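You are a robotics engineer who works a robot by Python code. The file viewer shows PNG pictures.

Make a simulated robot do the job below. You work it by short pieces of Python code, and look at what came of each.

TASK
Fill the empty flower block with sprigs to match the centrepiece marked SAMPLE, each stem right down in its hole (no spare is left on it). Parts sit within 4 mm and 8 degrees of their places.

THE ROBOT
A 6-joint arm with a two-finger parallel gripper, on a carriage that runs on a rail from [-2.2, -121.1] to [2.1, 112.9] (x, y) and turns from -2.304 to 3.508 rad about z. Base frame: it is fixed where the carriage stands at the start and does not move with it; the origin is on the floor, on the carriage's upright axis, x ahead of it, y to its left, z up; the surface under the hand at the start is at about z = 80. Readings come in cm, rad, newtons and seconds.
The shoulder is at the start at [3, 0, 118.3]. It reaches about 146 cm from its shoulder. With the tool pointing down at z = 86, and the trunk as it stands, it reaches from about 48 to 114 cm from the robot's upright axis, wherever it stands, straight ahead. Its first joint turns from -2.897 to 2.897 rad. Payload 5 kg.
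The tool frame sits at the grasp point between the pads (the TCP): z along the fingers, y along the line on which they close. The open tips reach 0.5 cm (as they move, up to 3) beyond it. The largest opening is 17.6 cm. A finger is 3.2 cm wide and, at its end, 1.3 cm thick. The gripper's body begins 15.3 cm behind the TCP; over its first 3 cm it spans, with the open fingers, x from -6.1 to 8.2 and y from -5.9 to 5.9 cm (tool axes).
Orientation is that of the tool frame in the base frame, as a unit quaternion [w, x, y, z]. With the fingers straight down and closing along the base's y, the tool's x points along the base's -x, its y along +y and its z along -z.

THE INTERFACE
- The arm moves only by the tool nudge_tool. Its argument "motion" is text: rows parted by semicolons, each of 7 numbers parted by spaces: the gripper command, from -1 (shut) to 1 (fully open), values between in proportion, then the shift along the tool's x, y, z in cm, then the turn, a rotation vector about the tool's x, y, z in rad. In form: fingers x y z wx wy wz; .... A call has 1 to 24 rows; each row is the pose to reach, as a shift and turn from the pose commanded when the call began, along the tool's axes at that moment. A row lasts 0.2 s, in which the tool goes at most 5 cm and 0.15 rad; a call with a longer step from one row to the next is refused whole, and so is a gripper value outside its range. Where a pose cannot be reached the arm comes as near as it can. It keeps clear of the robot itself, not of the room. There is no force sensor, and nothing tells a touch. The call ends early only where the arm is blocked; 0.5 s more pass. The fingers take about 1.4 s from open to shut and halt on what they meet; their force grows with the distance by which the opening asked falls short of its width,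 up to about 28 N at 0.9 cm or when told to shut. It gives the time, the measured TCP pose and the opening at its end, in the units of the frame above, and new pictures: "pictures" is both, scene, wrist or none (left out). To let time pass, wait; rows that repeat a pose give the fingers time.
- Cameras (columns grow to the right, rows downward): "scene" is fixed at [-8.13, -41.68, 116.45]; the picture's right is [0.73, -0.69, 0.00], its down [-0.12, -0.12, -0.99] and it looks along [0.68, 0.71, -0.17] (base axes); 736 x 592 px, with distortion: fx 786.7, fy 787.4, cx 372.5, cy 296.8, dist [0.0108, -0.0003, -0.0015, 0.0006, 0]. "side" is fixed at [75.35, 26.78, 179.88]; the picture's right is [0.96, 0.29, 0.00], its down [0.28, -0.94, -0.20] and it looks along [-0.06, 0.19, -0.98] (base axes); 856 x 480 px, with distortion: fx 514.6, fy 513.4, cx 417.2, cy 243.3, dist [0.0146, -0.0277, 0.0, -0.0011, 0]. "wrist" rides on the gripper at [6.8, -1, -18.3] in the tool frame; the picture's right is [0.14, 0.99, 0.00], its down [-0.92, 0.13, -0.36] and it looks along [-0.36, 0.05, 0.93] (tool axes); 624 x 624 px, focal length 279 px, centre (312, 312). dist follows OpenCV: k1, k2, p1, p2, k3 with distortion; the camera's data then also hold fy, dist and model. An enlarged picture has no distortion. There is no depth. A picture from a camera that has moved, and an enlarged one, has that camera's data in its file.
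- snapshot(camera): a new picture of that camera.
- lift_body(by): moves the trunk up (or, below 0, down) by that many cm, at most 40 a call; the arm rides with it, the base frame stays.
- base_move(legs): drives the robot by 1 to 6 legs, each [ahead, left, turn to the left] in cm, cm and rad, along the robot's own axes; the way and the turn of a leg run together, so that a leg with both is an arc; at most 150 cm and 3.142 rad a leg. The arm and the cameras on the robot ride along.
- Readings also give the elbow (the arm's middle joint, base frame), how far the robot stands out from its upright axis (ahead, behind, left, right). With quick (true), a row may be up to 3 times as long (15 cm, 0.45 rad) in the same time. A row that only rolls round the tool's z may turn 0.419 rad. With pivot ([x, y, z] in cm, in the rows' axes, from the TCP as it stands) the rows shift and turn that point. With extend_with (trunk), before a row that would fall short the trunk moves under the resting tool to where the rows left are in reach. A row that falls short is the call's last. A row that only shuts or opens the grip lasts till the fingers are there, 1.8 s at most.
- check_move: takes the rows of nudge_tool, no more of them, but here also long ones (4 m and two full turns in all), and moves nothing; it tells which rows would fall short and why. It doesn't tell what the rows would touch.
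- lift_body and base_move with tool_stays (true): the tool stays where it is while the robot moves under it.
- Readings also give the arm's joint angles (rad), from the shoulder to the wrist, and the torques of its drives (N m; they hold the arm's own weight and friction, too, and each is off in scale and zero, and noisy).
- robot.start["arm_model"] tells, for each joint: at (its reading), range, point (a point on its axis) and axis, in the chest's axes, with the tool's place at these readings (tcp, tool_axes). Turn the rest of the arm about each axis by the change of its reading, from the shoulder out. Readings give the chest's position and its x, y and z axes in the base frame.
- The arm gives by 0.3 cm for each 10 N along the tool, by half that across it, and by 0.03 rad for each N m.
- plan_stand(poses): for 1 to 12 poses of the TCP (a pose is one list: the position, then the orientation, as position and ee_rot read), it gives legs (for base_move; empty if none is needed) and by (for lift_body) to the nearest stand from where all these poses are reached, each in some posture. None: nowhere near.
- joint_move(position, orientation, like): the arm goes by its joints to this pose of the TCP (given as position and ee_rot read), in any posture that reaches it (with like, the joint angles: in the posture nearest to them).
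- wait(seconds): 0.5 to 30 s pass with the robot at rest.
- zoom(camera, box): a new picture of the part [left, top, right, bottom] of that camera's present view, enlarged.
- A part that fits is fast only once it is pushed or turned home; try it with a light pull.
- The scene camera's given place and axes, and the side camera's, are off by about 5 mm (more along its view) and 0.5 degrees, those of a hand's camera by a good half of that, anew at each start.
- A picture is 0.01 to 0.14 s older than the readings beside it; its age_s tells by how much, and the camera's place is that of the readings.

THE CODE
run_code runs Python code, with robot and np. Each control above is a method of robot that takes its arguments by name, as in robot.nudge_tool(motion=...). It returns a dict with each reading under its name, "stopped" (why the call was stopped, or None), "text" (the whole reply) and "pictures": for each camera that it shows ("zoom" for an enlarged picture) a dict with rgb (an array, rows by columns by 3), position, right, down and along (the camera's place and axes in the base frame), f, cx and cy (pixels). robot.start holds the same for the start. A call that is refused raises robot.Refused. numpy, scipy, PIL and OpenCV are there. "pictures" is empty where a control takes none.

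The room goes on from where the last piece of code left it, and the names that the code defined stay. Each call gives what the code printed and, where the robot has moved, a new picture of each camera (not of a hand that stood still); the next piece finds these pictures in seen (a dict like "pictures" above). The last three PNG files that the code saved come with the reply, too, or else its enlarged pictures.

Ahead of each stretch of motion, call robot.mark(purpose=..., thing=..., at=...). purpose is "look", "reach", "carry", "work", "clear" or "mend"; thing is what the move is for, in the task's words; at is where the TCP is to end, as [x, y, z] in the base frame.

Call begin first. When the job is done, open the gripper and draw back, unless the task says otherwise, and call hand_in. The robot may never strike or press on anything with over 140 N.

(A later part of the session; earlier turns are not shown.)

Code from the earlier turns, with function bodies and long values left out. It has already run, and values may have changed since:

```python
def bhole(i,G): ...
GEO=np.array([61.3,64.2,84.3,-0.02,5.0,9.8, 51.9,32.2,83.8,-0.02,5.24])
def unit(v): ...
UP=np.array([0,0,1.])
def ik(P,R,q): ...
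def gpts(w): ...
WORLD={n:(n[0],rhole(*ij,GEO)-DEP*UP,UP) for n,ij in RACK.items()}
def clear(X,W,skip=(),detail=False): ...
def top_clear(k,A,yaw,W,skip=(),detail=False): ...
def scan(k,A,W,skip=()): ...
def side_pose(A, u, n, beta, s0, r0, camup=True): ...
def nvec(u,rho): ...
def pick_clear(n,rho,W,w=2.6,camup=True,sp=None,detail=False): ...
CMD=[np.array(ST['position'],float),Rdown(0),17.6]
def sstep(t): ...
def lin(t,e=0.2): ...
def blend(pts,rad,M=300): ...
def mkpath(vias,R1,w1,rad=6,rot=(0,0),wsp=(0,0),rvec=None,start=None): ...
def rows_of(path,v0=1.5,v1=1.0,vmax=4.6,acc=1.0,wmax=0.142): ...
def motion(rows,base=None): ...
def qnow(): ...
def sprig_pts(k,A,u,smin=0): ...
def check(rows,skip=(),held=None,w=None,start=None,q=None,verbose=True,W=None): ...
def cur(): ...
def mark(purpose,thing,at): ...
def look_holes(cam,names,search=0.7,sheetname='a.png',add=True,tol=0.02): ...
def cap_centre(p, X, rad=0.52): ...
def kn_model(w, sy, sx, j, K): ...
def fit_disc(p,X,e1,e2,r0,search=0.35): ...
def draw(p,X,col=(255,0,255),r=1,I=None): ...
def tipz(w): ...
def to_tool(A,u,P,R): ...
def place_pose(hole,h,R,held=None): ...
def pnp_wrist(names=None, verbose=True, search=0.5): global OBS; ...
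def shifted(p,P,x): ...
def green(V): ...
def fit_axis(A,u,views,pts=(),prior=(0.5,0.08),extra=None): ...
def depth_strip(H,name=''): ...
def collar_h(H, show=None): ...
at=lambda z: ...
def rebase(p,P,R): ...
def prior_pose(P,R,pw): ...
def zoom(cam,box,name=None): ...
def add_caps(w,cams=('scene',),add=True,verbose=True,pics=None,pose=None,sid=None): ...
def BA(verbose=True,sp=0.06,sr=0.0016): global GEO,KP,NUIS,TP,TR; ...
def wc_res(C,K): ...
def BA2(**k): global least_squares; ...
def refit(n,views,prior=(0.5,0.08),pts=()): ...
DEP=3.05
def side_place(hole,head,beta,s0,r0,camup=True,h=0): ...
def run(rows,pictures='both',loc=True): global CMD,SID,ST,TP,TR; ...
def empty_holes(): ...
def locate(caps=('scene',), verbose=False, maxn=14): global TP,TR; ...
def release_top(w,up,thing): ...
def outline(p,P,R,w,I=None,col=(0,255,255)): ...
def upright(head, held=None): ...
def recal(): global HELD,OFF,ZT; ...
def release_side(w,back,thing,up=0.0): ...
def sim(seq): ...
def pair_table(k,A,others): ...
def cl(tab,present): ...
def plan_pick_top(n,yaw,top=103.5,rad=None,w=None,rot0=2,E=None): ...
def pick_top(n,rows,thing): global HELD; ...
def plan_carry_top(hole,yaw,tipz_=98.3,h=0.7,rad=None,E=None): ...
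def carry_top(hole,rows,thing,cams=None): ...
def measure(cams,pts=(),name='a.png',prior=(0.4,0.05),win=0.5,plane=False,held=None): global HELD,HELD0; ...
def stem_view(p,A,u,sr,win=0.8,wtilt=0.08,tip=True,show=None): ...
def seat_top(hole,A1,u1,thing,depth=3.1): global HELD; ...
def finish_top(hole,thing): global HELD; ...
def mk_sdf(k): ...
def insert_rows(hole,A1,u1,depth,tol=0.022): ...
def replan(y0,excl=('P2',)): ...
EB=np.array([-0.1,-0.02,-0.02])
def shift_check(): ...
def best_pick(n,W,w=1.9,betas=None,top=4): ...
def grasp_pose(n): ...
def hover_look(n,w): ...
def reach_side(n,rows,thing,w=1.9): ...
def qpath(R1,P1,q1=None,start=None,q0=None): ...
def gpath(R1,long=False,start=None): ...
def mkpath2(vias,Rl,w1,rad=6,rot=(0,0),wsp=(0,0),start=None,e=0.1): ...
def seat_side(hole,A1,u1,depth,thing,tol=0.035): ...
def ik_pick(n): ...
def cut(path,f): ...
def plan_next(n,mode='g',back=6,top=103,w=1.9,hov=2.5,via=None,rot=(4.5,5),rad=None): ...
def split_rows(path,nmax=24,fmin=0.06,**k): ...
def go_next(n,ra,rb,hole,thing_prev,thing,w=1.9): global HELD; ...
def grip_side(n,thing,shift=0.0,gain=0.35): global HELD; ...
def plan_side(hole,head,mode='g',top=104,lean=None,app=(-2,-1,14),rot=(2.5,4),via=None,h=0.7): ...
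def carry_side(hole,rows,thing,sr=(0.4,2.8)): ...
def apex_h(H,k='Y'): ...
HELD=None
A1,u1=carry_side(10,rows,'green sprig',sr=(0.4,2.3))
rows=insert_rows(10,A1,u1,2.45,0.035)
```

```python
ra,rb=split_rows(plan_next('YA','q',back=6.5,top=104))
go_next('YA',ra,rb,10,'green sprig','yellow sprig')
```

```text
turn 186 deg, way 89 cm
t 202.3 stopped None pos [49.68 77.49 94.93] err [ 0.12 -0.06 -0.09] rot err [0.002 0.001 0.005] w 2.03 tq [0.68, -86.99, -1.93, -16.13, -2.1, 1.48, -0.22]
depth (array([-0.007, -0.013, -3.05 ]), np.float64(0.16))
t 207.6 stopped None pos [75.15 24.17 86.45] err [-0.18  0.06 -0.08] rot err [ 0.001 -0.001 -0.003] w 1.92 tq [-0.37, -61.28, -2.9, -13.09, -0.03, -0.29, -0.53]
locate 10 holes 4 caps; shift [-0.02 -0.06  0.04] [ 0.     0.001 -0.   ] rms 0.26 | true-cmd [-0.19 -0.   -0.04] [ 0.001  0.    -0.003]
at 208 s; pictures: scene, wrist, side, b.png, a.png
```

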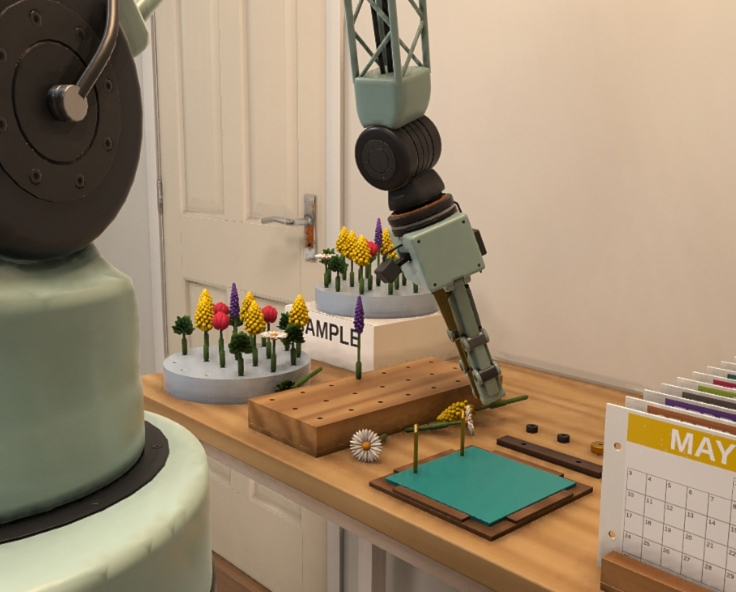

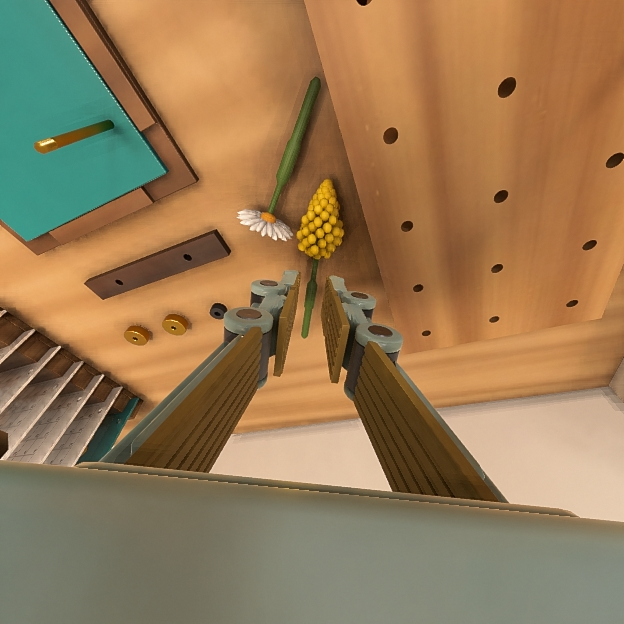

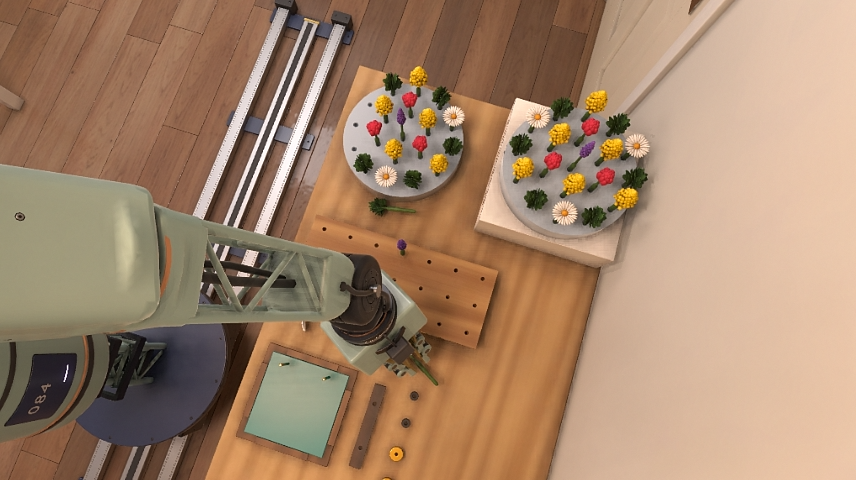

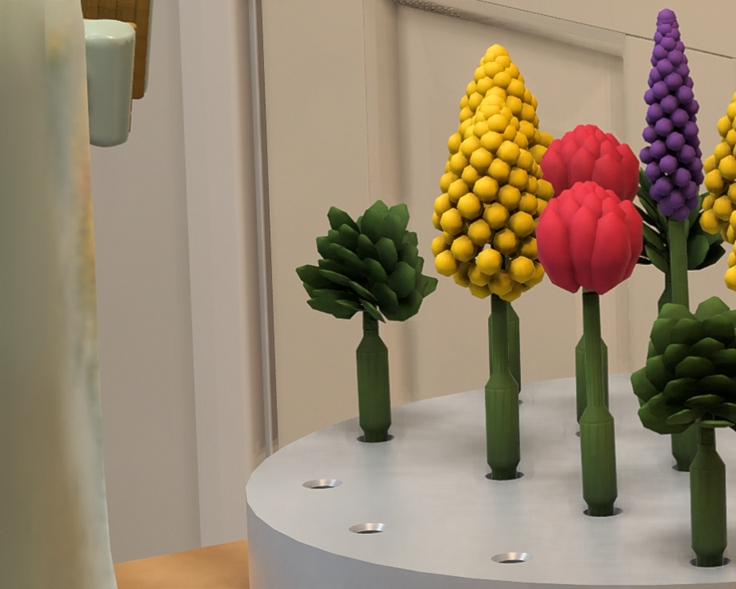

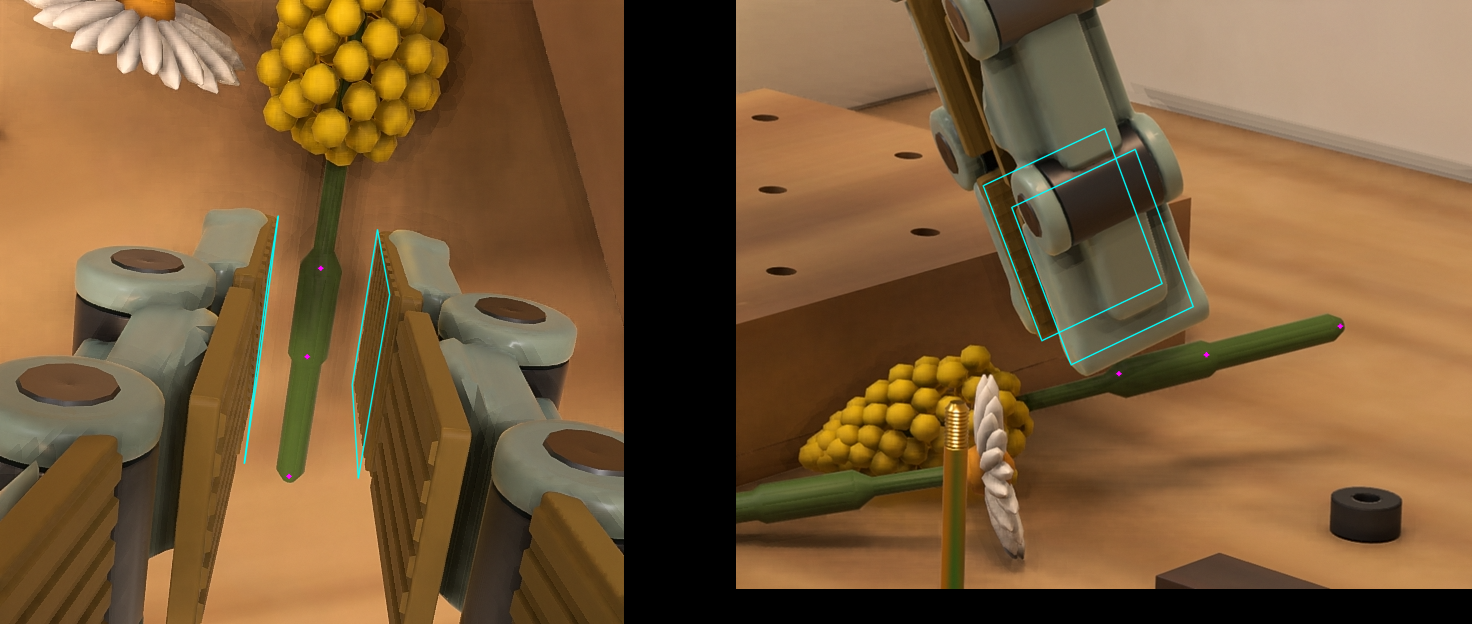

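```python
grip_side('YA','yellow sprig')
for hd,mode in ((-45,'q'),(-35,'q'),(-25,'q'),(-35,'g')):
    print(hd,mode); rows=plan_side(13,hd,mode)
```

```text
3 rows; hand: rack:2.1 table:1.5 table:0.9
  q end [-0.45  0.83  2.02 -1.37  0.32  2.29] limit margin [2.4  1.23 0.54 1.49 1.67 0.71] max dq [0.01 0.02 0.01 0.04 0.01 0.03]
t 209.2 stopped None pos [76.07 23.74 84.29] err [-0.1   0.11  0.07] rot err [-0.    -0.002 -0.003] w 0.83 tq [-0.34, -62.29, -2.84, -11.09, -0.48, 0.11, -0.25]
locate 9 holes 2 caps; shift [-0.01 -0.05  0.03] [ 0.001  0.001 -0.   ] rms 0.21 | true-cmd [-0.11  0.05  0.1 ] [ 0.001 -0.001 -0.003]
before centring [-4.934 -0.053  2.899] [ 0.97  -0.003 -0.242]
-45 q
turn 176 deg, way 66 cm
27 rows; hand: table:1.7 DC:2.5 DC:2.8 DC:4.1 DC:5.9 DC:5.9 DC:5.9 S13:6.1 S12:6.0 S12:6.2 P2:7.9 P2:7.6 rack:17.0 rack:17.0 rack:16.9 rack:16.9 rack:17.0 rack:17.2 block:17.3 B0:8.8 B0:8.5 B0:8.2 B4:6.3 B4:3.7 B4:2.2 B4:1.7 B4:1.6
  held: DC:0.2 DC:0.6 rack:1.6 rack:3.1 rack:5.0 DC:5.9 DC:5.9 P2:7.6 P2:7.7 P2:8.0 P2:8.4 P2:7.6 rack:17.5 rack:17.2 B16:12.3 P2:7.0 P2:8.5 B0:8.3 B0:8.2 B5:7.7 B14:7.0 B4:5.8 B4:4.7 B14:3.8 B14:2.9 block:2.0 block:0.7
  q end [-1.27  1.19  1.49 -1.03  1.55 -0.41] limit margin [1.59 0.87 0.5  1.5  0.44 0.71] max dq [0.05 0.07 0.05 0.06 0.07 0.13]
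split 4 23
-35 q
turn 181 deg, way 66 cm
28 rows; hand: table:1.7 DC:2.5 DC:2.9 DC:4.1 DC:5.9 DC:5.9 DC:5.9 S13:6.1 S12:6.1 S13:6.1 S12:6.3 P2:7.5 rack:16.9 rack:17.0 rack:16.9 rack:16.9 rack:16.9 rack:17.0 rack:17.3 block:17.2 B0:8.7 B0:8.5 B4:8.1 B4:6.2 B4:3.6 B4:2.2 B4:1.6 B4:1.5
  held: DC:0.2 DC:0.6 rack:1.6 rack:3.1 rack:5.0 DC:5.9 DC:5.9 P2:7.5 P2:7.7 P2:8.0 P2:8.3 P2:8.1 rack:17.3 rack:17.4 rack:17.0 P2:6.3 P2:8.1 P2:8.4 B0:8.3 B5:8.1 B14:7.5 B4:6.9 B4:5.7 B4:4.7 B14:3.7 B14:2.9 block:1.9 block:0.7
  q end [-1.3   1.15  1.64 -1.17  1.45 -0.33] limit margin [1.56 0.91 0.5  1.5  0.54 0.71] max dq [0.05 0.06 0.04 0.06 0.06 0.13]
split 4 24
-25 q
turn 187 deg, way 66 cm
28 rows; hand: table:1.7 DC:2.5 DC:3.0 DC:4.6 DC:5.9 DC:5.9 DC:5.9 S13:6.1 S12:6.1 S12:6.2 P2:8.2 P2:7.4 rack:16.9 rack:17.0 rack:16.9 rack:16.9 rack:16.9 rack:17.0 rack:17.3 B0:8.8 B0:8.7 B0:8.5 B4:8.1 B4:6.3 B4:3.8 B4:2.3 B4:1.7 B4:1.4
  held: DC:0.2 DC:0.7 rack:1.8 rack:3.6 rack:5.5 DC:5.9 DC:5.9 P2:7.6 P2:7.8 P2:8.0 P2:8.4 P2:7.6 rack:17.4 rack:17.2 rack:16.9 P2:6.7 P2:8.5 P2:8.4 B0:8.3 B0:8.1 B14:7.6 B4:7.0 B4:5.9 B4:4.8 B14:3.8 B14:2.9 block:2.0 block:0.7
  q end [-1.31  1.11  1.79 -1.34  1.38 -0.24] limit margin [1.54 0.95 0.5  1.5  0.63 0.71] max dq [0.05 0.07 0.02 0.07 0.05 0.14]
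split 4 24
-35 g
turn 177 deg, way 66 cm
28 rows; hand: table:1.7 DC:2.5 DC:2.8 DC:4.1 DC:5.9 DC:5.9 DC:5.9 S12:6.0 S11:5.9 S11:5.9 S12:6.4 P2:7.1 P2:7.0 rack:16.9 rack:16.9 rack:16.9 rack:17.0 rack:17.1 rack:17.4 block:17.5 B0:8.8 B0:8.5 B0:8.1 B4:6.1 B4:3.5 B4:2.2 B4:1.6 B4:1.5
  held: DC:0.2 DC:0.6 rack:1.6 rack:3.1 rack:5.1 DC:5.9 DC:5.9 P2:7.5 P2:7.8 P2:8.2 P2:8.7 P2:8.6 P2:5.8 P2:4.5 P2:4.4 P2:5.2 P2:6.9 P2:8.3 P2:8.2 B0:8.1 B14:7.5 B14:6.8 B4:5.8 B4:4.7 B14:3.6 B14:2.9 block:1.9 block:0.7
  q end [-1.3   1.15  1.64 -1.17  1.45 -0.33] limit margin [1.56 0.91 0.54 1.5  0.47 0.71] max dq [0.05 0.04 0.03 0.13 0.1  0.22]
split 4 24
at 209 s; pictures: scene, wrist, side, a.png
```

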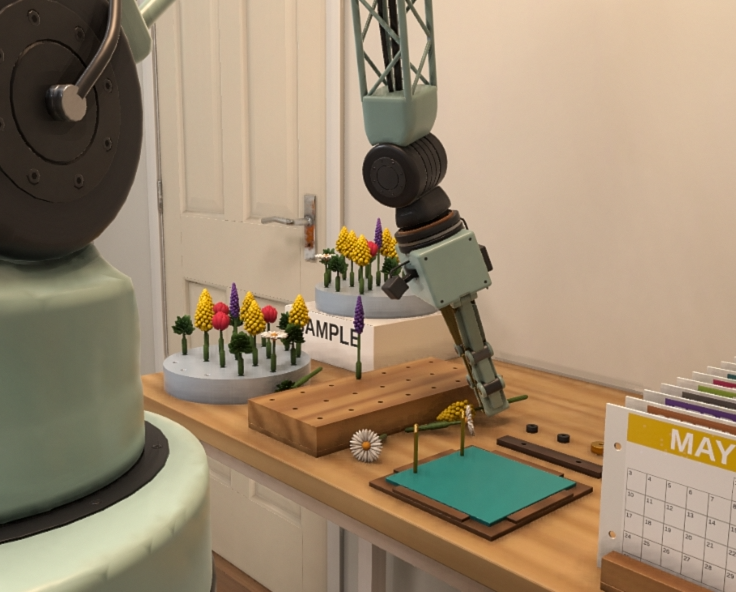

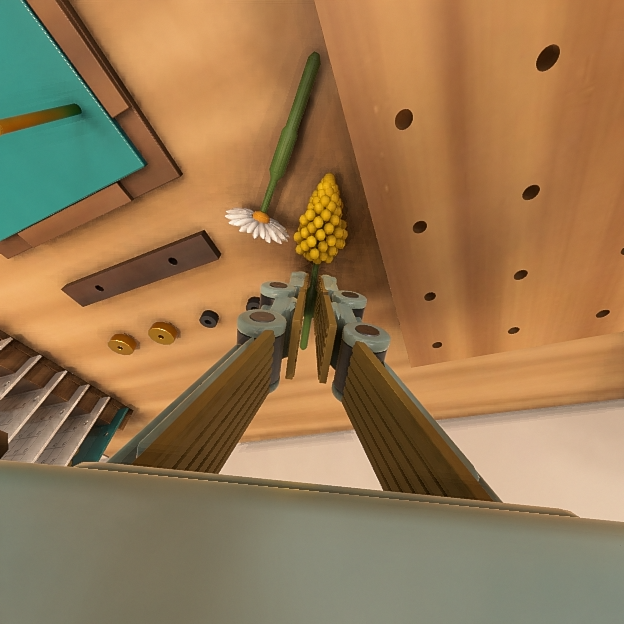

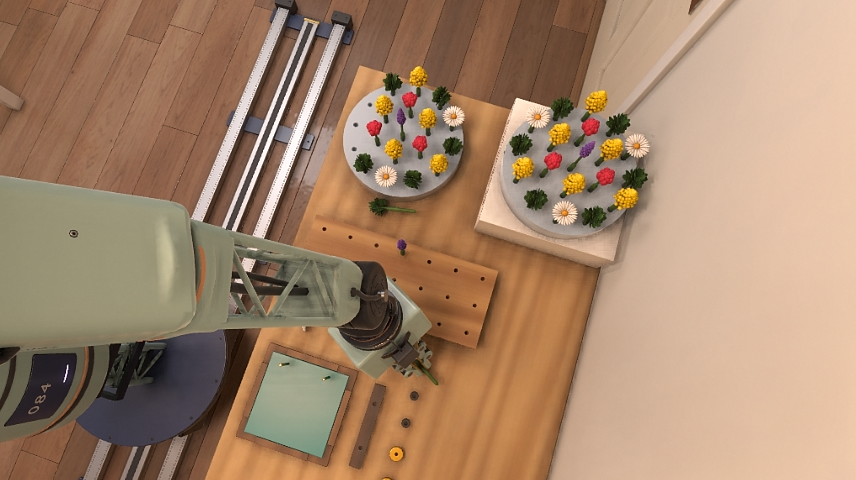

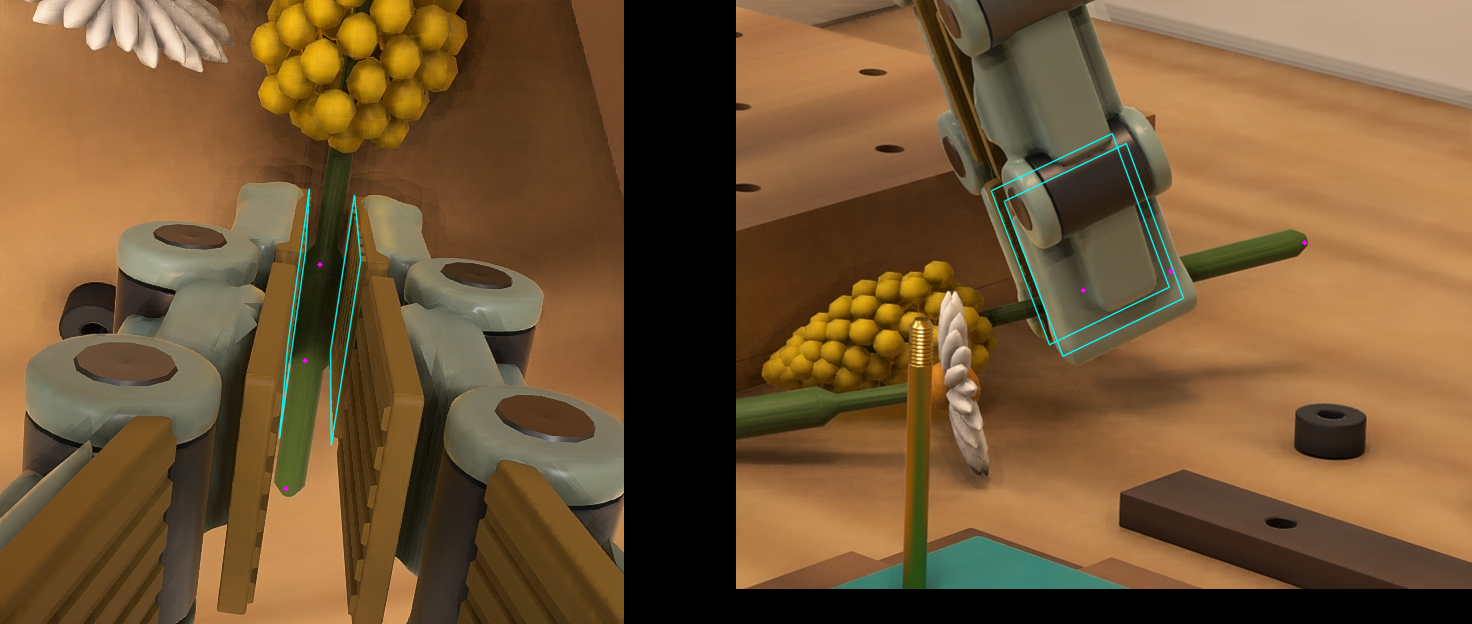

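```python
for lean in ((0,0),(0,1.5),(-3,3)):
    print(lean); rows=plan_side(13,-42,'q',lean=np.array(lean,float),top=103)
for hd in (-55,-45,-35,-25,-15):
    Rp=upright(hd); Pp=place_pose(13,-2.95,Rp)
    print(hd,clear(gpts(2.0)@Rp.T+Pp,WORLD,(),True)[:4])
```

```text
(0, 0)
turn 177 deg, way 69 cm
28 rows; hand: table:1.7 DC:3.4 rack:4.3 rack:5.8 DC:5.9 DC:5.9 S14:6.0 S14:6.0 S13:6.1 S13:6.1 S11:6.1 S11:6.1 P2:5.6 P2:4.8 P2:4.8 P2:5.6 P2:7.2 B0:8.7 B0:8.8 B0:8.8 B0:8.7 B0:8.5 B4:8.1 B4:6.1 B4:3.4 B4:2.1 B4:1.7 B4:1.5
  held: DC:0.3 DC:0.8 DC:2.2 DC:4.0 DC:5.9 DC:5.9 DC:5.9 rack:12.8 P2:8.0 P2:8.2 P2:8.4 P2:8.2 P2:7.0 P2:4.3 P2:4.1 P2:4.7 P2:6.5 P2:8.3 B0:8.2 B5:7.6 B5:7.3 B4:6.8 B4:5.7 B4:4.6 B14:3.6 B14:2.9 block:1.9 block:0.7
  q end [-1.28  1.18  1.54 -1.07  1.52 -0.39] limit margin [1.58 0.88 0.55 1.5  0.47 0.71] max dq [0.05 0.06 0.04 0.08 0.06 0.14]
split 4 24
(0, 1.5)
turn 177 deg, way 69 cm
28 rows; hand: table:1.7 rack:3.3 rack:4.0 rack:5.4 DC:5.9 DC:5.9 S14:6.0 S14:6.0 S14:6.1 S13:6.1 S11:6.0 S11:6.1 P2:5.1 P2:4.5 P2:4.6 P2:5.6 P2:7.3 B0:8.7 B0:8.8 B0:8.8 B0:8.7 B0:8.5 B4:8.0 B4:6.1 B4:3.4 B4:2.1 B4:1.7 B4:1.5
  held: DC:0.3 DC:0.9 rack:2.2 rack:4.1 DC:5.9 DC:5.9 DC:5.9 rack:12.3 P2:7.8 P2:8.1 P2:8.4 P2:7.8 P2:6.7 P2:4.3 P2:4.2 P2:4.9 P2:6.7 P2:8.3 B0:8.2 B5:7.4 B5:7.1 B4:6.7 B4:5.6 B4:4.6 B14:3.6 B14:2.9 block:1.9 block:0.7
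  q end [-1.28  1.18  1.54 -1.07  1.52 -0.39] limit margin [1.58 0.88 0.55 1.5  0.47 0.71] max dq [0.05 0.06 0.04 0.08 0.06 0.14]
split 4 24
(-3, 3)
turn 177 deg, way 67 cm
28 rows; hand: table:1.7 DC:2.9 rack:3.6 rack:4.8 DC:5.9 DC:5.9 DC:5.9 S14:6.0 S12:6.0 S13:6.1 S11:6.0 P2:6.3 P2:5.2 P2:4.9 P2:5.2 P2:6.4 P2:7.9 B0:8.7 B0:8.8 B0:8.8 B0:8.7 B0:8.4 B4:7.9 B4:6.0 B4:3.4 B4:2.1 B4:1.7 B4:1.5
  held: DC:0.3 DC:0.8 rack:1.8 rack:3.5 rack:5.5 DC:5.9 DC:5.9 P2:7.5 P2:7.7 P2:8.0 P2:8.3 P2:7.0 P2:6.0 P2:4.2 P2:4.2 P2:5.4 P2:7.3 P2:8.3 B0:8.2 B5:7.5 B5:7.3 B4:6.6 B4:5.5 B4:4.6 B14:3.6 B14:2.9 block:1.9 block:0.7
  q end [-1.28  1.18  1.54 -1.07  1.52 -0.39] limit margin [1.58 0.88 0.54 1.5  0.47 0.71] max dq [0.05 0.06 0.04 0.07 0.06 0.13]
split 4 24
-55 [('block', 0.32), ('B14', 1.8), ('B4', 1.98), ('B3', 2.55)]
-45 [('block', 0.32), ('B4', 1.94), ('B14', 1.96), ('B3', 3.01)]
-35 [('block', 0.32), ('B14', 1.77), ('B4', 1.9), ('B3', 3.62)]
-25 [('block', 0.32), ('B14', 1.54), ('B4', 1.98), ('table', 4.23)]
-15 [('block', 0.32), ('B14', 1.25), ('B4', 2.18), ('table', 4.23)]
at 209 s; pictures: none, as the robot has not moved
```

```python
rows=plan_side(13,-45,'q',lean=np.array((-1.,1.5)),top=103)
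A1,u1=carry_side(13,rows,'yellow sprig')
```

```text
turn 176 deg, way 68 cm
27 rows; hand: table:1.7 DC:3.2 rack:4.0 rack:5.4 DC:5.9 DC:5.9 S14:6.0 S14:6.0 S12:6.1 S13:6.1 S11:6.0 P2:6.1 P2:4.9 P2:4.7 P2:5.2 P2:6.6 P2:8.5 B0:8.8 B0:8.8 B0:8.7 B0:8.6 B0:8.2 B4:6.4 B4:3.7 B4:2.2 B4:1.7 B4:1.6
  held: DC:0.3 DC:0.8 rack:2.2 DC:4.0 DC:5.8 DC:5.9 DC:5.9 P2:7.8 P2:7.9 P2:8.2 P2:8.4 P2:6.9 rack:16.9 P2:4.2 P2:4.3 P2:5.8 P2:8.0 B0:8.2 B5:7.8 B5:7.2 B14:6.9 B4:5.8 B4:4.7 B14:3.8 B14:2.9 block:2.0 block:0.7
  q end [-1.27  1.19  1.49 -1.03  1.55 -0.41] limit margin [1.59 0.87 0.55 1.5  0.44 0.71] max dq [0.05 0.07 0.05 0.08 0.06 0.14]
split 4 23
t 210.5 stopped None pos [75.6  24.23 92.35] err [-0.15 -0.04  0.19] rot err [-0.002  0.    -0.004] w 0.83 tq [0.7, -63.16, -2.78, -14.4, -0.63, -0.76, -0.28]
t 215.5 stopped None pos [51.55 60.02 90.31] err [-0.22 -0.16  0.1 ] rot err [ 0.001 -0.002  0.001] w 0.83 tq [0.45, -77.18, -1.81, -12.04, -1.14, 2.02, -0.33]
locate 13 holes 4 caps; shift [ 0.04 -0.06  0.03] [-0.001 -0.002 -0.001] rms 0.2 | true-cmd [-0.18 -0.22  0.13] [ 0.    -0.004 -0.   ]
   scene off -0.02 slope 0.024 shift -0.02 tip -0.02 score 3.86
   wrist off -0.01 slope -0.006 shift -0.00 tip -0.03 score 4.49
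   fit resid [ 0.3 -0.1  0.4 -0.   0.3 -0.5 -0.2 -0.2]
   tip [52.708 58.85  84.852] axis [ 0.013 -0.014  1.   ] in hand (array([-4.952, -0.   ,  2.848]), array([ 0.975, -0.002, -0.222]))
miss [-0.103 -0.164  0.854]
at 215 s; pictures: scene, wrist, side, b.png, a.png
```

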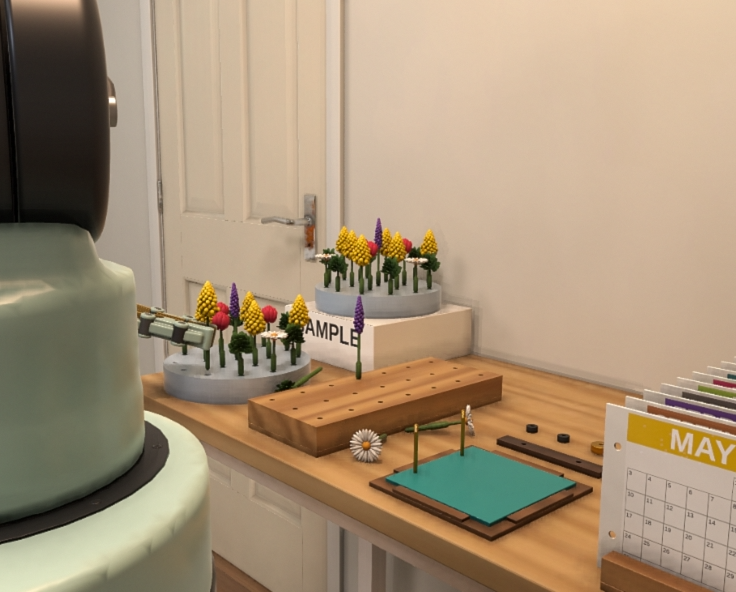

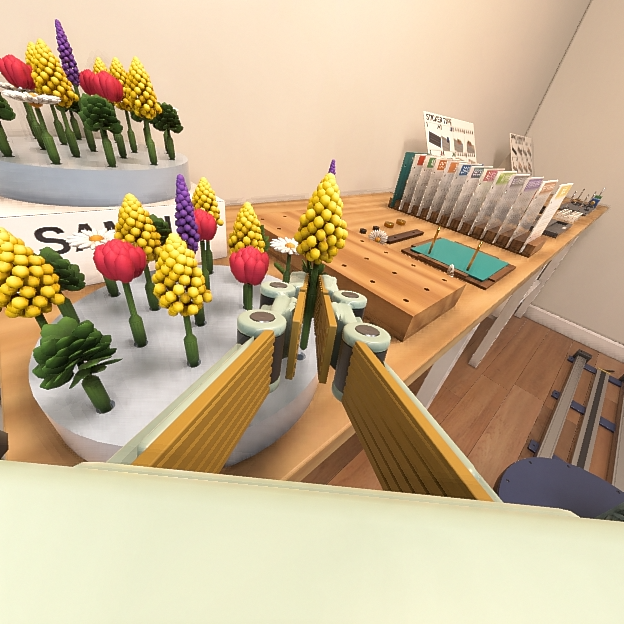

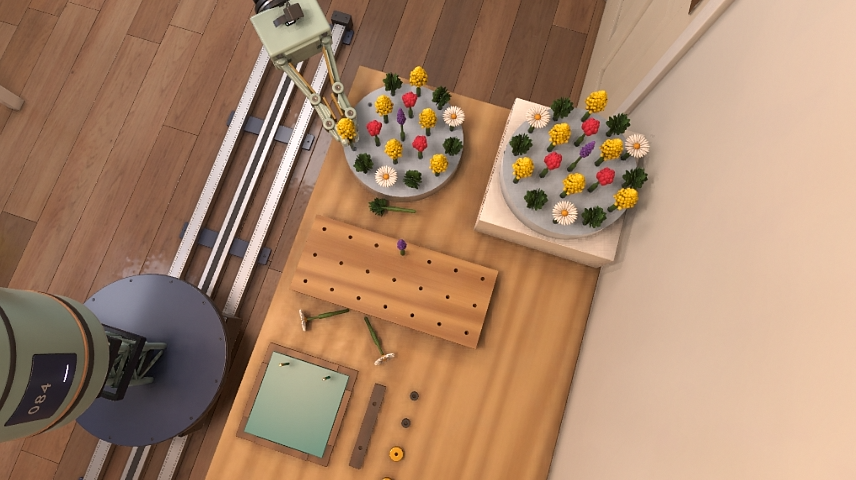

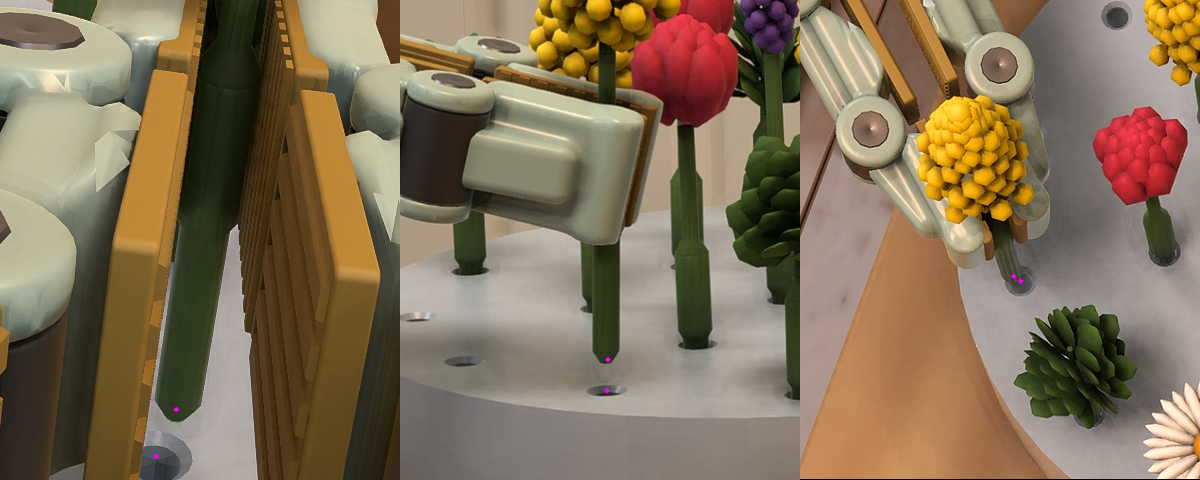

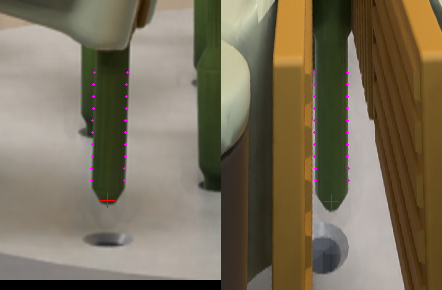

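```python
seat_side(13,A1,u1,2.95,'yellow sprig')
WORLD['B13']=('Y',bhole(13,GEO)-DEP*UP,UP)
for n in ('DC','GA'):
  for mode in 'gq':
    print('==',n,mode)
    try:
        ra,rb=split_rows(plan_next(n,mode,back=6.5,top=102)); check(ra+rb,skip=(n,),start=(CMD[0],CMD[1],2.0))
    except Exception as e: print('fail',e)
```

```text
7 rows; hand: B4:1.6 B4:1.6 B4:1.8 B14:1.8 block:1.2 block:0.6 block:0.2
  q end [-1.27  1.24  1.46 -1.04  1.54 -0.39] limit margin [1.59 0.82 1.07 1.83 0.45 2.6 ] max dq [0.   0.01 0.01 0.   0.   0.  ]
t 217.2 stopped None pos [51.64 60.28 86.48] err [-0.21 -0.    0.07] rot err [ 0.    -0.002 -0.001] w 0.83 tq [0.64, -79.32, -2.71, -13.14, -1.63, 2.02, -0.33]
== DC g
turn 77 deg, way 74 cm
21 rows; hand: block:0.3 B13:0.5 block:1.0 B13:2.0 B13:2.9 B13:4.2 B13:4.4 B13:3.8 B13:4.9 B13:7.6 B0:8.1 P2:6.8 P2:5.9 P2:6.1 P2:7.6 P2:7.7 DB:6.0 rack:5.5 rack:2.9 rack:1.8 rack:1.7
  q end [-0.36  0.78  1.99  0.05  0.37 -2.01] limit margin [1.54 0.82 0.55 1.83 0.41 0.99] max dq [0.11 0.11 0.1  0.19 0.13 0.27]
== DC q
turn 101 deg, way 74 cm
21 rows; hand: block:0.3 B13:0.5 block:1.0 B13:2.0 B13:3.0 B13:4.1 B13:4.0 B13:3.5 B13:4.9 B13:6.6 B0:6.8 P2:7.0 S11:5.9 S11:5.9 S14:6.1 S15:5.9 DB:6.2 rack:5.5 rack:2.9 rack:1.8 rack:1.7
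  q end [-0.36  0.78  1.99  0.05  0.37 -2.01] limit margin [1.54 0.82 0.57 1.83 0.38 0.99] max dq [0.11 0.07 0.09 0.09 0.21 0.14]
== GA g
turn 160 deg, way 57 cm
26 rows; hand: B13:0.3 block:0.7 block:1.5 B13:2.5 B13:3.3 B13:4.1 B13:4.5 B13:4.6 B13:4.2 B13:4.2 B13:4.4 B13:4.8 B13:5.5 B13:6.4 B13:7.7 B0:8.1 B0:8.0 B0:7.9 P2:7.6 P2:6.2 P2:5.1 P2:4.5 B15:3.8 rack:2.1 rack:1.8 rack:1.3
  q end [-0.56  0.8   2.21  2.48  0.46 -2.06] limit margin [1.54 0.82 0.29 0.38 0.4  0.94] max dq [0.06 0.06 0.07 0.84 0.13 0.77]
== GA q
turn 211 deg, way 57 cm
31 rows; hand: B13:0.3 block:0.9 B13:1.9 B13:2.9 B13:3.2 B13:3.6 B13:3.9 B13:4.1 B13:4.2 B13:4.2 B13:4.3 B13:4.3 B13:4.4 B13:4.8 B13:5.3 S11:5.9 S11:5.9 S11:5.9 S15:5.9 S15:5.9 S15:5.9 S15:5.9 S14:6.0 P2:6.0 P2:5.5 P2:5.0 P2:4.6 B15:4.0 rack:2.2 rack:1.8 rack:1.3
  q end [-0.56  0.8   2.21  2.48  0.46 -2.06] limit margin [1.55 0.82 0.28 0.38 0.13 0.94] max dq [0.07 0.05 0.1  0.29 0.1  0.12]
at 217 s; pictures: scene, wrist, side, b.png
```

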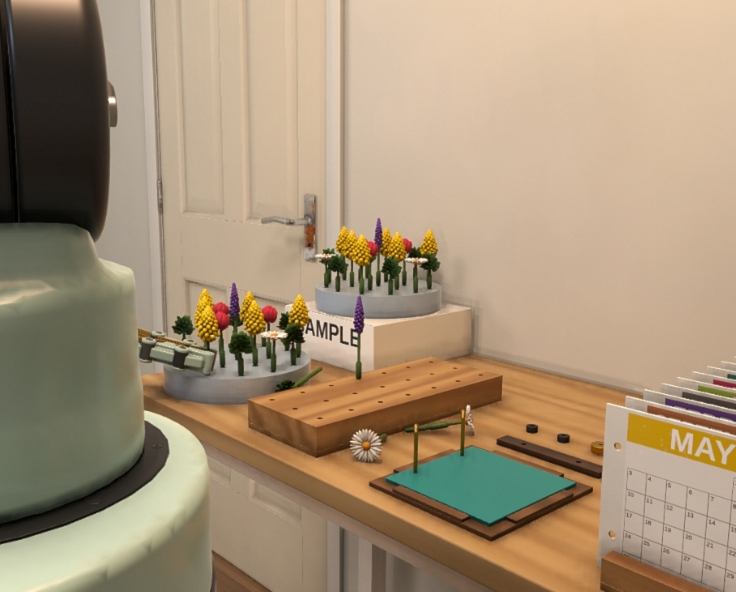

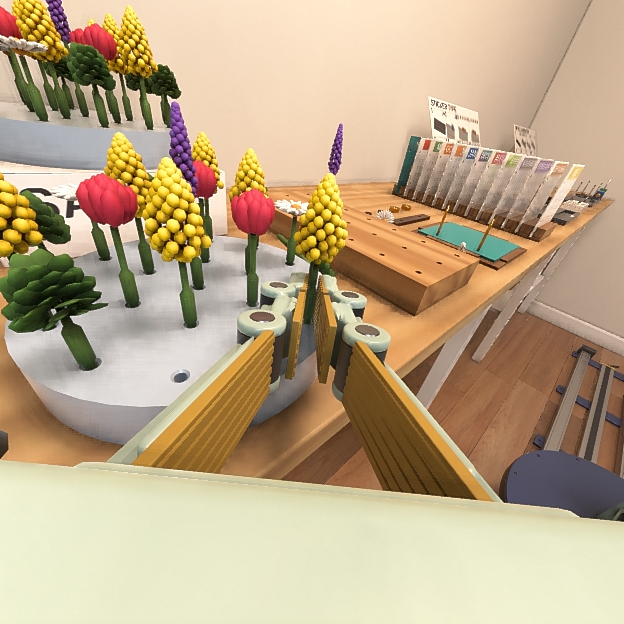

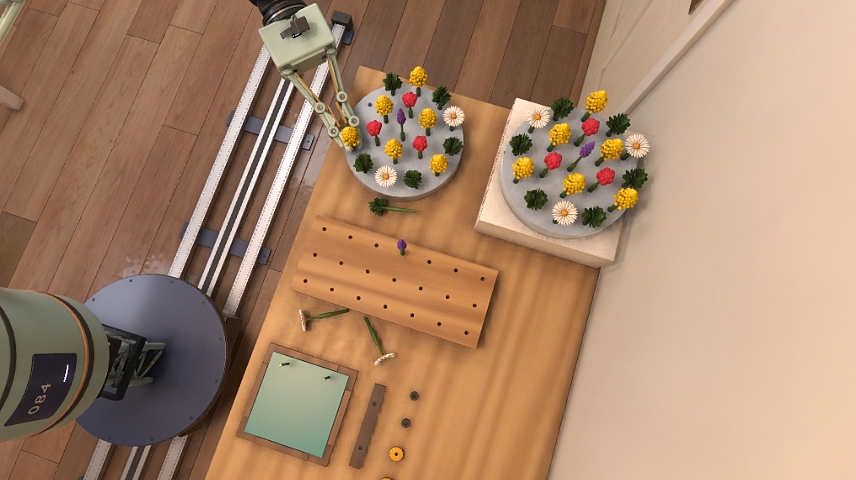

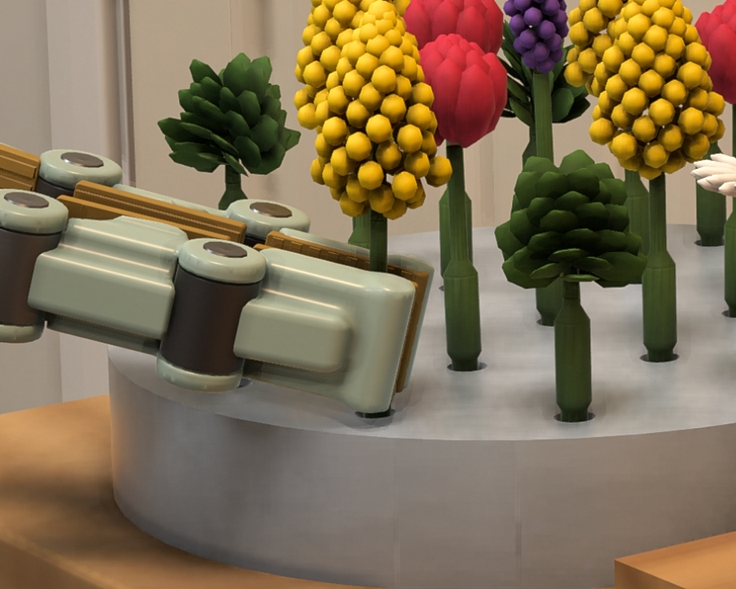

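```python
def held_of(n):
    Pk,Rk=grasp_pose(n); k,A,u=WORLD[n]; a,v=to_tool(A,u,Pk,Rk); return (k,a,unit(v))
H_save=HELD
for n,hole,other,ok,dep in (('GA',12,11,'D',2.45),('DC',11,12,'G',3.0)):
    HELD=held_of(n)
    for withother in (0,1):
        W=dict(WORLD); W.pop(n)
        if withother: W['B%d'%other]=(ok,bhole(other,GEO)-DEP*UP,UP)
        print('==',n,hole,'with other' if withother else 'alone')
        for hd in (-45,-35,-25,-15,-5,5):
            Rp=upright(hd); best={}
            for h,w in ((4,0.86),(2,.86),(0.7,.86),(-1,.86),(-dep,2.0)):
                Pp=place_pose(hole,h,Rp)
                for nm,d in clear(gpts(w)@Rp.T+Pp,W,(),True)[:4]:
                    if nm[0]=='B': best[nm]=min(best.get(nm,9),d)
            q,e=ik(place_pose(hole,0,Rp),Rp,qnow())
            print(hd,sorted(best.items(),key=lambda t:t[1])[:3],q.round(2))
HELD=H_save
```

```text
== GA 12 alone
-45 [('B13', 1.96), ('B3', 2.38), ('B4', 3.6)] [-1.31  1.35  1.26 -1.09  1.79 -0.46]
-35 [('B13', 1.82), ('B3', 2.46), ('B4', 3.82)] [-1.34  1.3   1.44 -1.21  1.68 -0.37]
-25 [('B13', 1.62), ('B3', 2.6), ('B4', 3.92)] [-1.36  1.26  1.6  -1.34  1.6  -0.27]
-15 [('B13', 1.5), ('B3', 2.78), ('B4', 3.8)] [-1.37  1.24  1.75 -1.5   1.55 -0.15]
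-5 [('B13', 1.44), ('B3', 2.92), ('B4', 3.58)] [-1.37  1.22  1.9  -1.68  1.53 -0.03]
5 [('B13', 1.46), ('B3', 3.1), ('B4', 3.4)] [-1.35  1.21  2.03 -1.88  1.57  0.09]
== GA 12 with other
-45 [('B11', -0.24), ('B13', 1.96), ('B3', 2.38)] [-1.31  1.35  1.26 -1.09  1.79 -0.46]
-35 [('B11', 0.3), ('B13', 1.82), ('B3', 2.46)] [-1.34  1.3   1.44 -1.21  1.68 -0.37]
-25 [('B11', 0.91), ('B13', 1.62), ('B3', 2.6)] [-1.36  1.26  1.6  -1.34  1.6  -0.27]
-15 [('B11', 1.2), ('B13', 1.5), ('B3', 2.78)] [-1.37  1.24  1.75 -1.5   1.55 -0.15]
-5 [('B11', 1.26), ('B13', 1.44), ('B3', 2.92)] [-1.37  1.22  1.9  -1.68  1.53 -0.03]
5 [('B11', 1.26), ('B13', 1.46), ('B3', 3.1)] [-1.35  1.21  2.03 -1.88  1.57  0.09]
== DC 11 alone
-45 [('B10', 0.98), ('B3', 1.82), ('B2', 5.41)] [-1.3   1.31  1.16 -1.03  1.71 -0.57]
-35 [('B10', 1.06), ('B3', 1.96), ('B2', 5.52)] [-1.33  1.25  1.35 -1.15  1.57 -0.5 ]
-25 [('B10', 1.0), ('B3', 1.94), ('B4', 5.5)] [-1.35  1.2   1.52 -1.29  1.46 -0.41]
-15 [('B10', 1.05), ('B3', 1.78), ('B4', 5.39)] [-1.36  1.16  1.68 -1.46  1.38 -0.3 ]
-5 [('B10', 1.15), ('B3', 1.58), ('B4', 5.3)] [-1.35  1.13  1.83 -1.66  1.34 -0.18]
5 [('B10', 1.3), ('B3', 1.44), ('B13', 4.99)] [-1.34  1.11  1.97 -1.88  1.34 -0.06]
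== DC 11 with other
-45 [('B10', 0.98), ('B12', 1.03), ('B3', 1.82)] [-1.3   1.31  1.16 -1.03  1.71 -0.57]
-35 [('B12', 1.02), ('B10', 1.06), ('B3', 1.96)] [-1.33  1.25  1.35 -1.15  1.57 -0.5 ]
-25 [('B10', 1.0), ('B12', 1.07), ('B3', 1.94)] [-1.35  1.2   1.52 -1.29  1.46 -0.41]
-15 [('B12', 0.92), ('B10', 1.05), ('B3', 1.78)] [-1.36  1.16  1.68 -1.46  1.38 -0.3 ]
-5 [('B12', 0.22), ('B10', 1.15), ('B3', 1.58)] [-1.35  1.13  1.83 -1.66  1.34 -0.18]
5 [('B12', -0.53), ('B10', 1.3), ('B3', 1.44)] [-1.34  1.11  1.97 -1.88  1.34 -0.06]
at 217 s; pictures: none, as the robot has not moved
```

```python
ra,rb=split_rows(plan_next('DC','g',back=6.5,top=102))
go_next('DC',ra,rb,13,'yellow sprig','daisy sprig')
print(apex_h(bhole(13,GEO)))
```

```text
turn 77 deg, way 74 cm
t 218.7 stopped None pos [48.92 62.95 87.35] err [-0.05 -0.2  -0.07] rot err [ 0.002 -0.    -0.   ] w 2.05 tq [-1.32, -78.54, -3.84, -12.95, -1.12, 2.07, -0.29]
depth (array([ 0.047,  0.016, -3.03 ]), np.float64(0.146))
t 222.8 stopped None pos [67.81 24.95 85.61] err [-0.25 -0.02 -0.14] rot err [-0.002  0.006 -0.002] w 1.91 tq [-1.59, -62.34, -1.9, -12.22, -0.15, -0.87, -0.31]
locate 12 holes 0 caps; shift [-0.09  0.08  0.04] [-0.001 -0.     0.001] rms 0.11 | true-cmd [-0.34  0.06 -0.1 ] [-0.003  0.005 -0.001]
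12.479999999999905
at 223 s; pictures: scene, wrist, side, b.png, a.png
```

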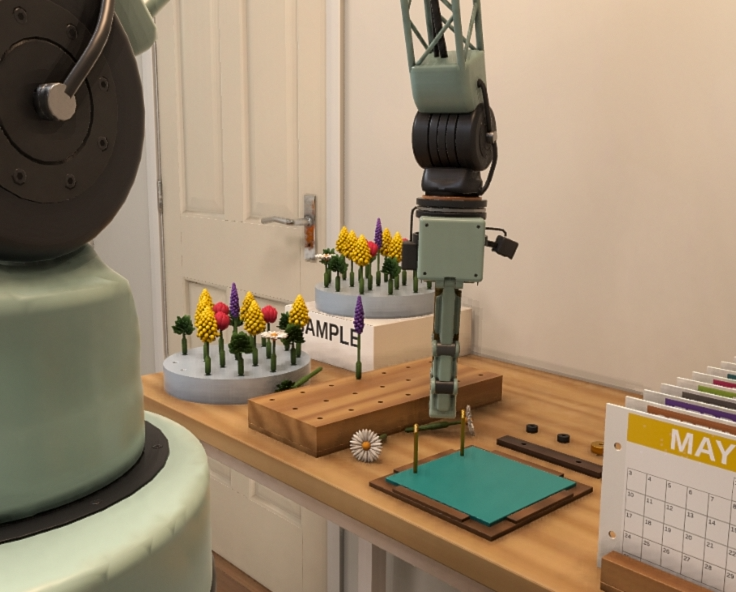

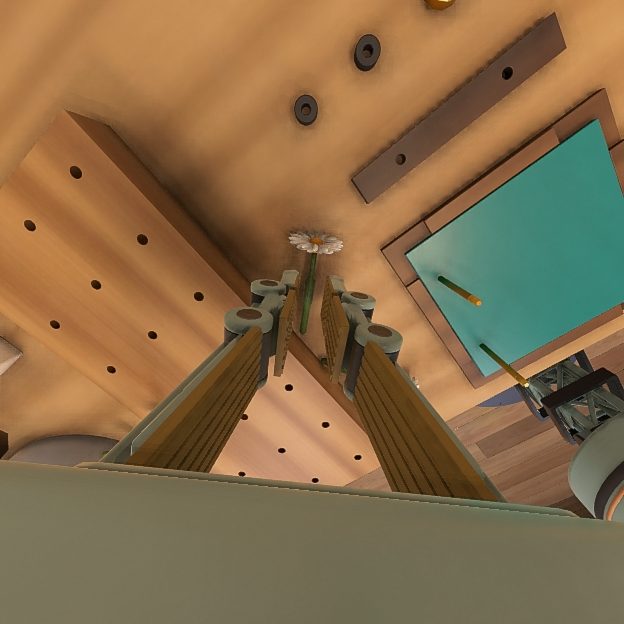

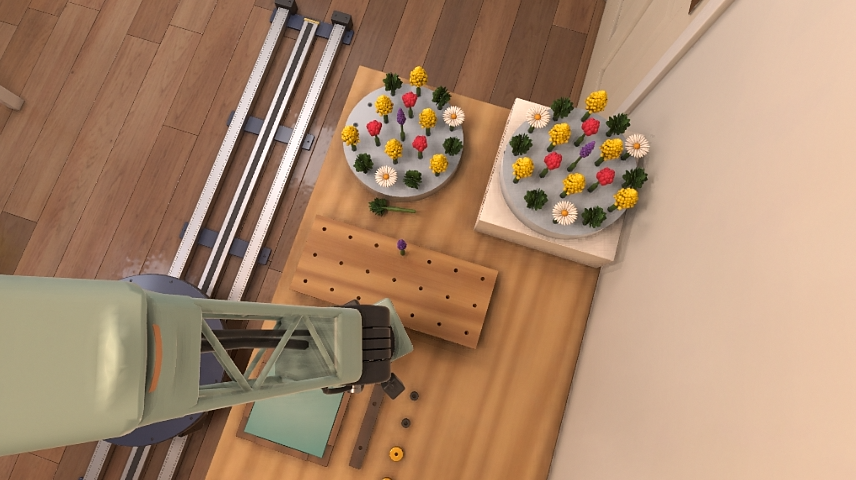

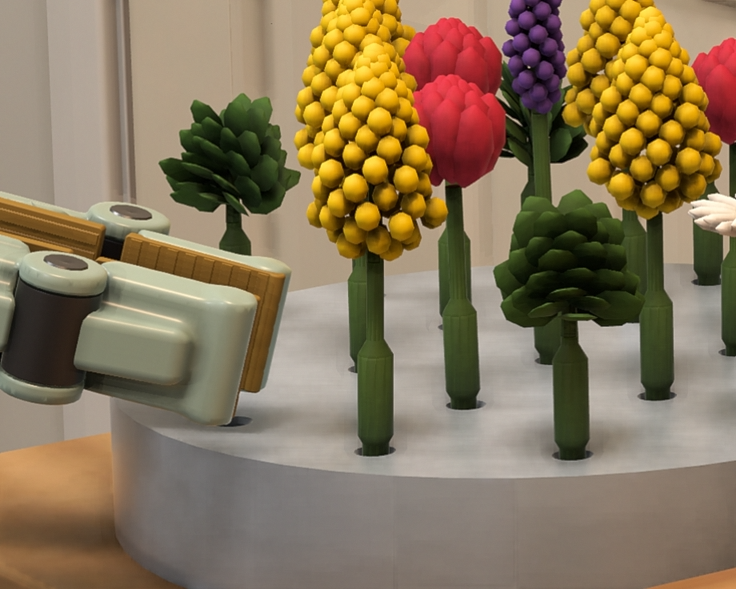

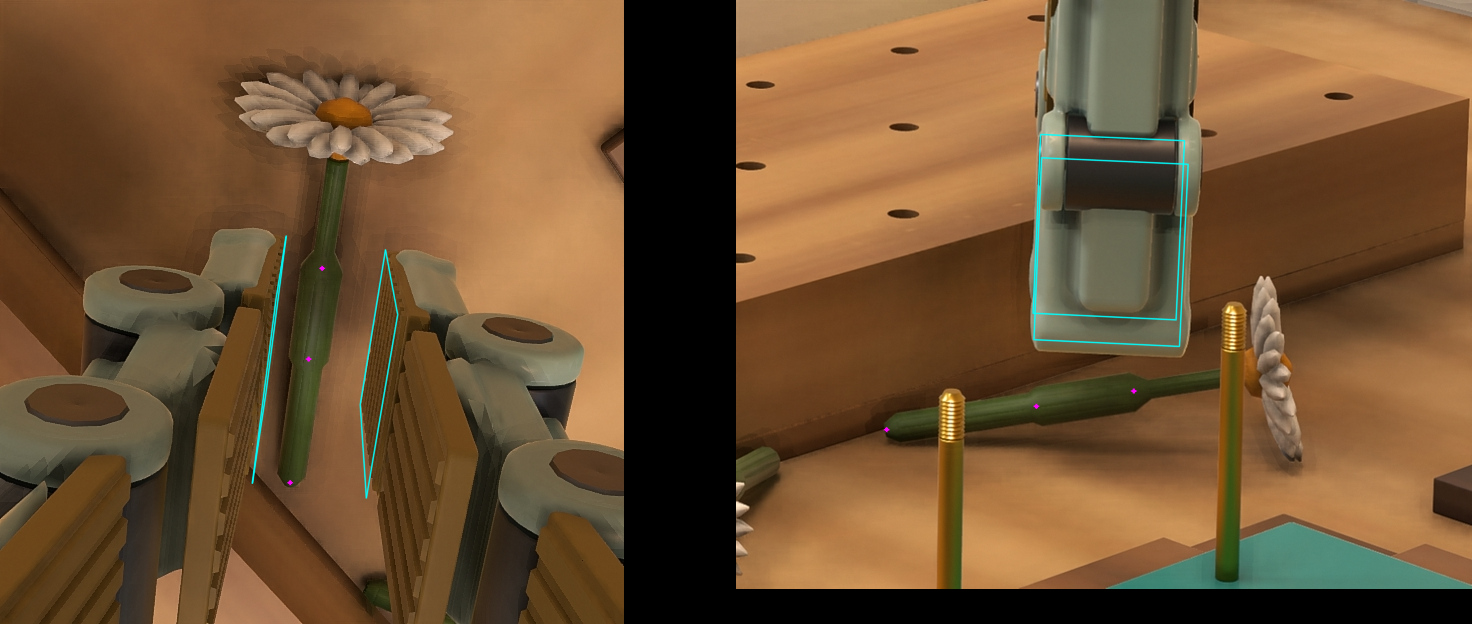

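```python
grip_side('DC','daisy sprig',gain=0.6)
for hd,mode in ((-30,'g'),(-15,'g'),(-15,'q')):
    print(hd,mode); rows=plan_side(11,hd,mode)
```

```text
3 rows; hand: rack:1.6 table:0.9 table:0.4
  q end [-0.36  0.82  2.    0.05  0.34 -2.02] limit margin [2.5  1.24 0.57 2.81 1.63 0.99] max dq [0.   0.01 0.   0.   0.02 0.01]
t 224.4 stopped None pos [68.09 24.92 83.27] err [-0.08 -0.04 -0.03] rot err [ 0.    -0.    -0.001] w 0.85 tq [-1.27, -63.02, -1.81, -11.63, -0.06, -0.9, -0.35]
locate 11 holes 0 caps; shift [-0.12  0.07 -0.02] [-0.     0.001  0.   ] rms 0.08 | true-cmd [-0.2   0.03 -0.05] [ 0.     0.001 -0.001]
before centring [-5.037  0.039  2.97 ] [ 0.978 -0.001 -0.208]
-30 g
turn 81 deg, way 75 cm
20 rows; hand: table:1.3 rack:2.1 rack:3.3 DB:5.9 DB:5.9 P2:7.8 P2:8.2 P2:6.9 P2:6.5 rack:16.9 rack:17.0 block:17.3 block:17.3 block:17.4 B13:7.1 B3:5.9 B3:4.3 B3:2.9 B10:1.7 B10:1.4
  held: rack:0.5 rack:0.5 rack:2.0 rack:5.5 P2:7.4 P2:7.6 P2:8.0 P2:7.3 P2:6.8 P2:6.7 P2:7.9 B13:7.1 B13:4.5 B13:3.8 B13:4.5 B3:4.9 B3:3.4 B3:2.8 block:2.0 block:0.7
  q end [-1.34  1.22  1.44 -1.22  1.52 -0.46] limit margin [1.52 0.84 0.51 1.65 0.48 0.98] max dq [0.11 0.1  0.09 0.2  0.11 0.22]
-15 g
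turn 84 deg, way 75 cm
19 rows; hand: table:1.4 rack:2.1 rack:3.6 DB:5.9 P2:7.4 P2:8.0 P2:8.1 P2:6.7 P2:6.8 B0:8.9 rack:17.2 block:17.2 block:17.3 B13:6.9 B3:6.3 B3:4.6 B3:2.9 B10:1.9 B10:1.5
  held: rack:0.5 rack:0.5 rack:2.4 rack:6.1 P2:7.3 P2:7.7 P2:8.0 P2:7.3 P2:6.7 P2:7.1 B0:7.9 B13:5.3 B13:3.8 B13:4.0 B3:5.0 B3:3.6 B3:2.9 block:2.1 block:0.7
  q end [-1.36  1.15  1.69 -1.46  1.38 -0.31] limit margin [1.5  0.91 0.45 1.4  0.62 0.98] max dq [0.11 0.09 0.07 0.23 0.11 0.26]
-15 q
turn 113 deg, way 75 cm
20 rows; hand: table:1.3 rack:2.1 rack:3.3 DB:6.5 S15:5.9 S14:6.0 S3:6.1 S11:6.2 P2:6.7 P2:7.2 B13:8.4 block:17.1 block:17.1 block:17.2 B13:6.9 B3:6.0 B3:4.3 B3:2.8 B10:1.9 B10:1.5
  held: rack:0.5 rack:0.5 rack:2.1 rack:5.8 DB:7.7 P2:7.8 P2:8.2 P2:8.2 P2:6.7 P2:6.7 P2:7.8 B0:8.0 B13:5.5 B13:3.8 B13:3.8 B3:4.9 B3:3.4 B3:2.8 block:2.0 block:0.7
  q end [-1.36  1.15  1.69 -1.46  1.38 -0.31] limit margin [1.5  0.91 0.57 1.4  0.62 0.98] max dq [0.11 0.06 0.08 0.11 0.19 0.14]
at 224 s; pictures: scene, wrist, side, a.png
```

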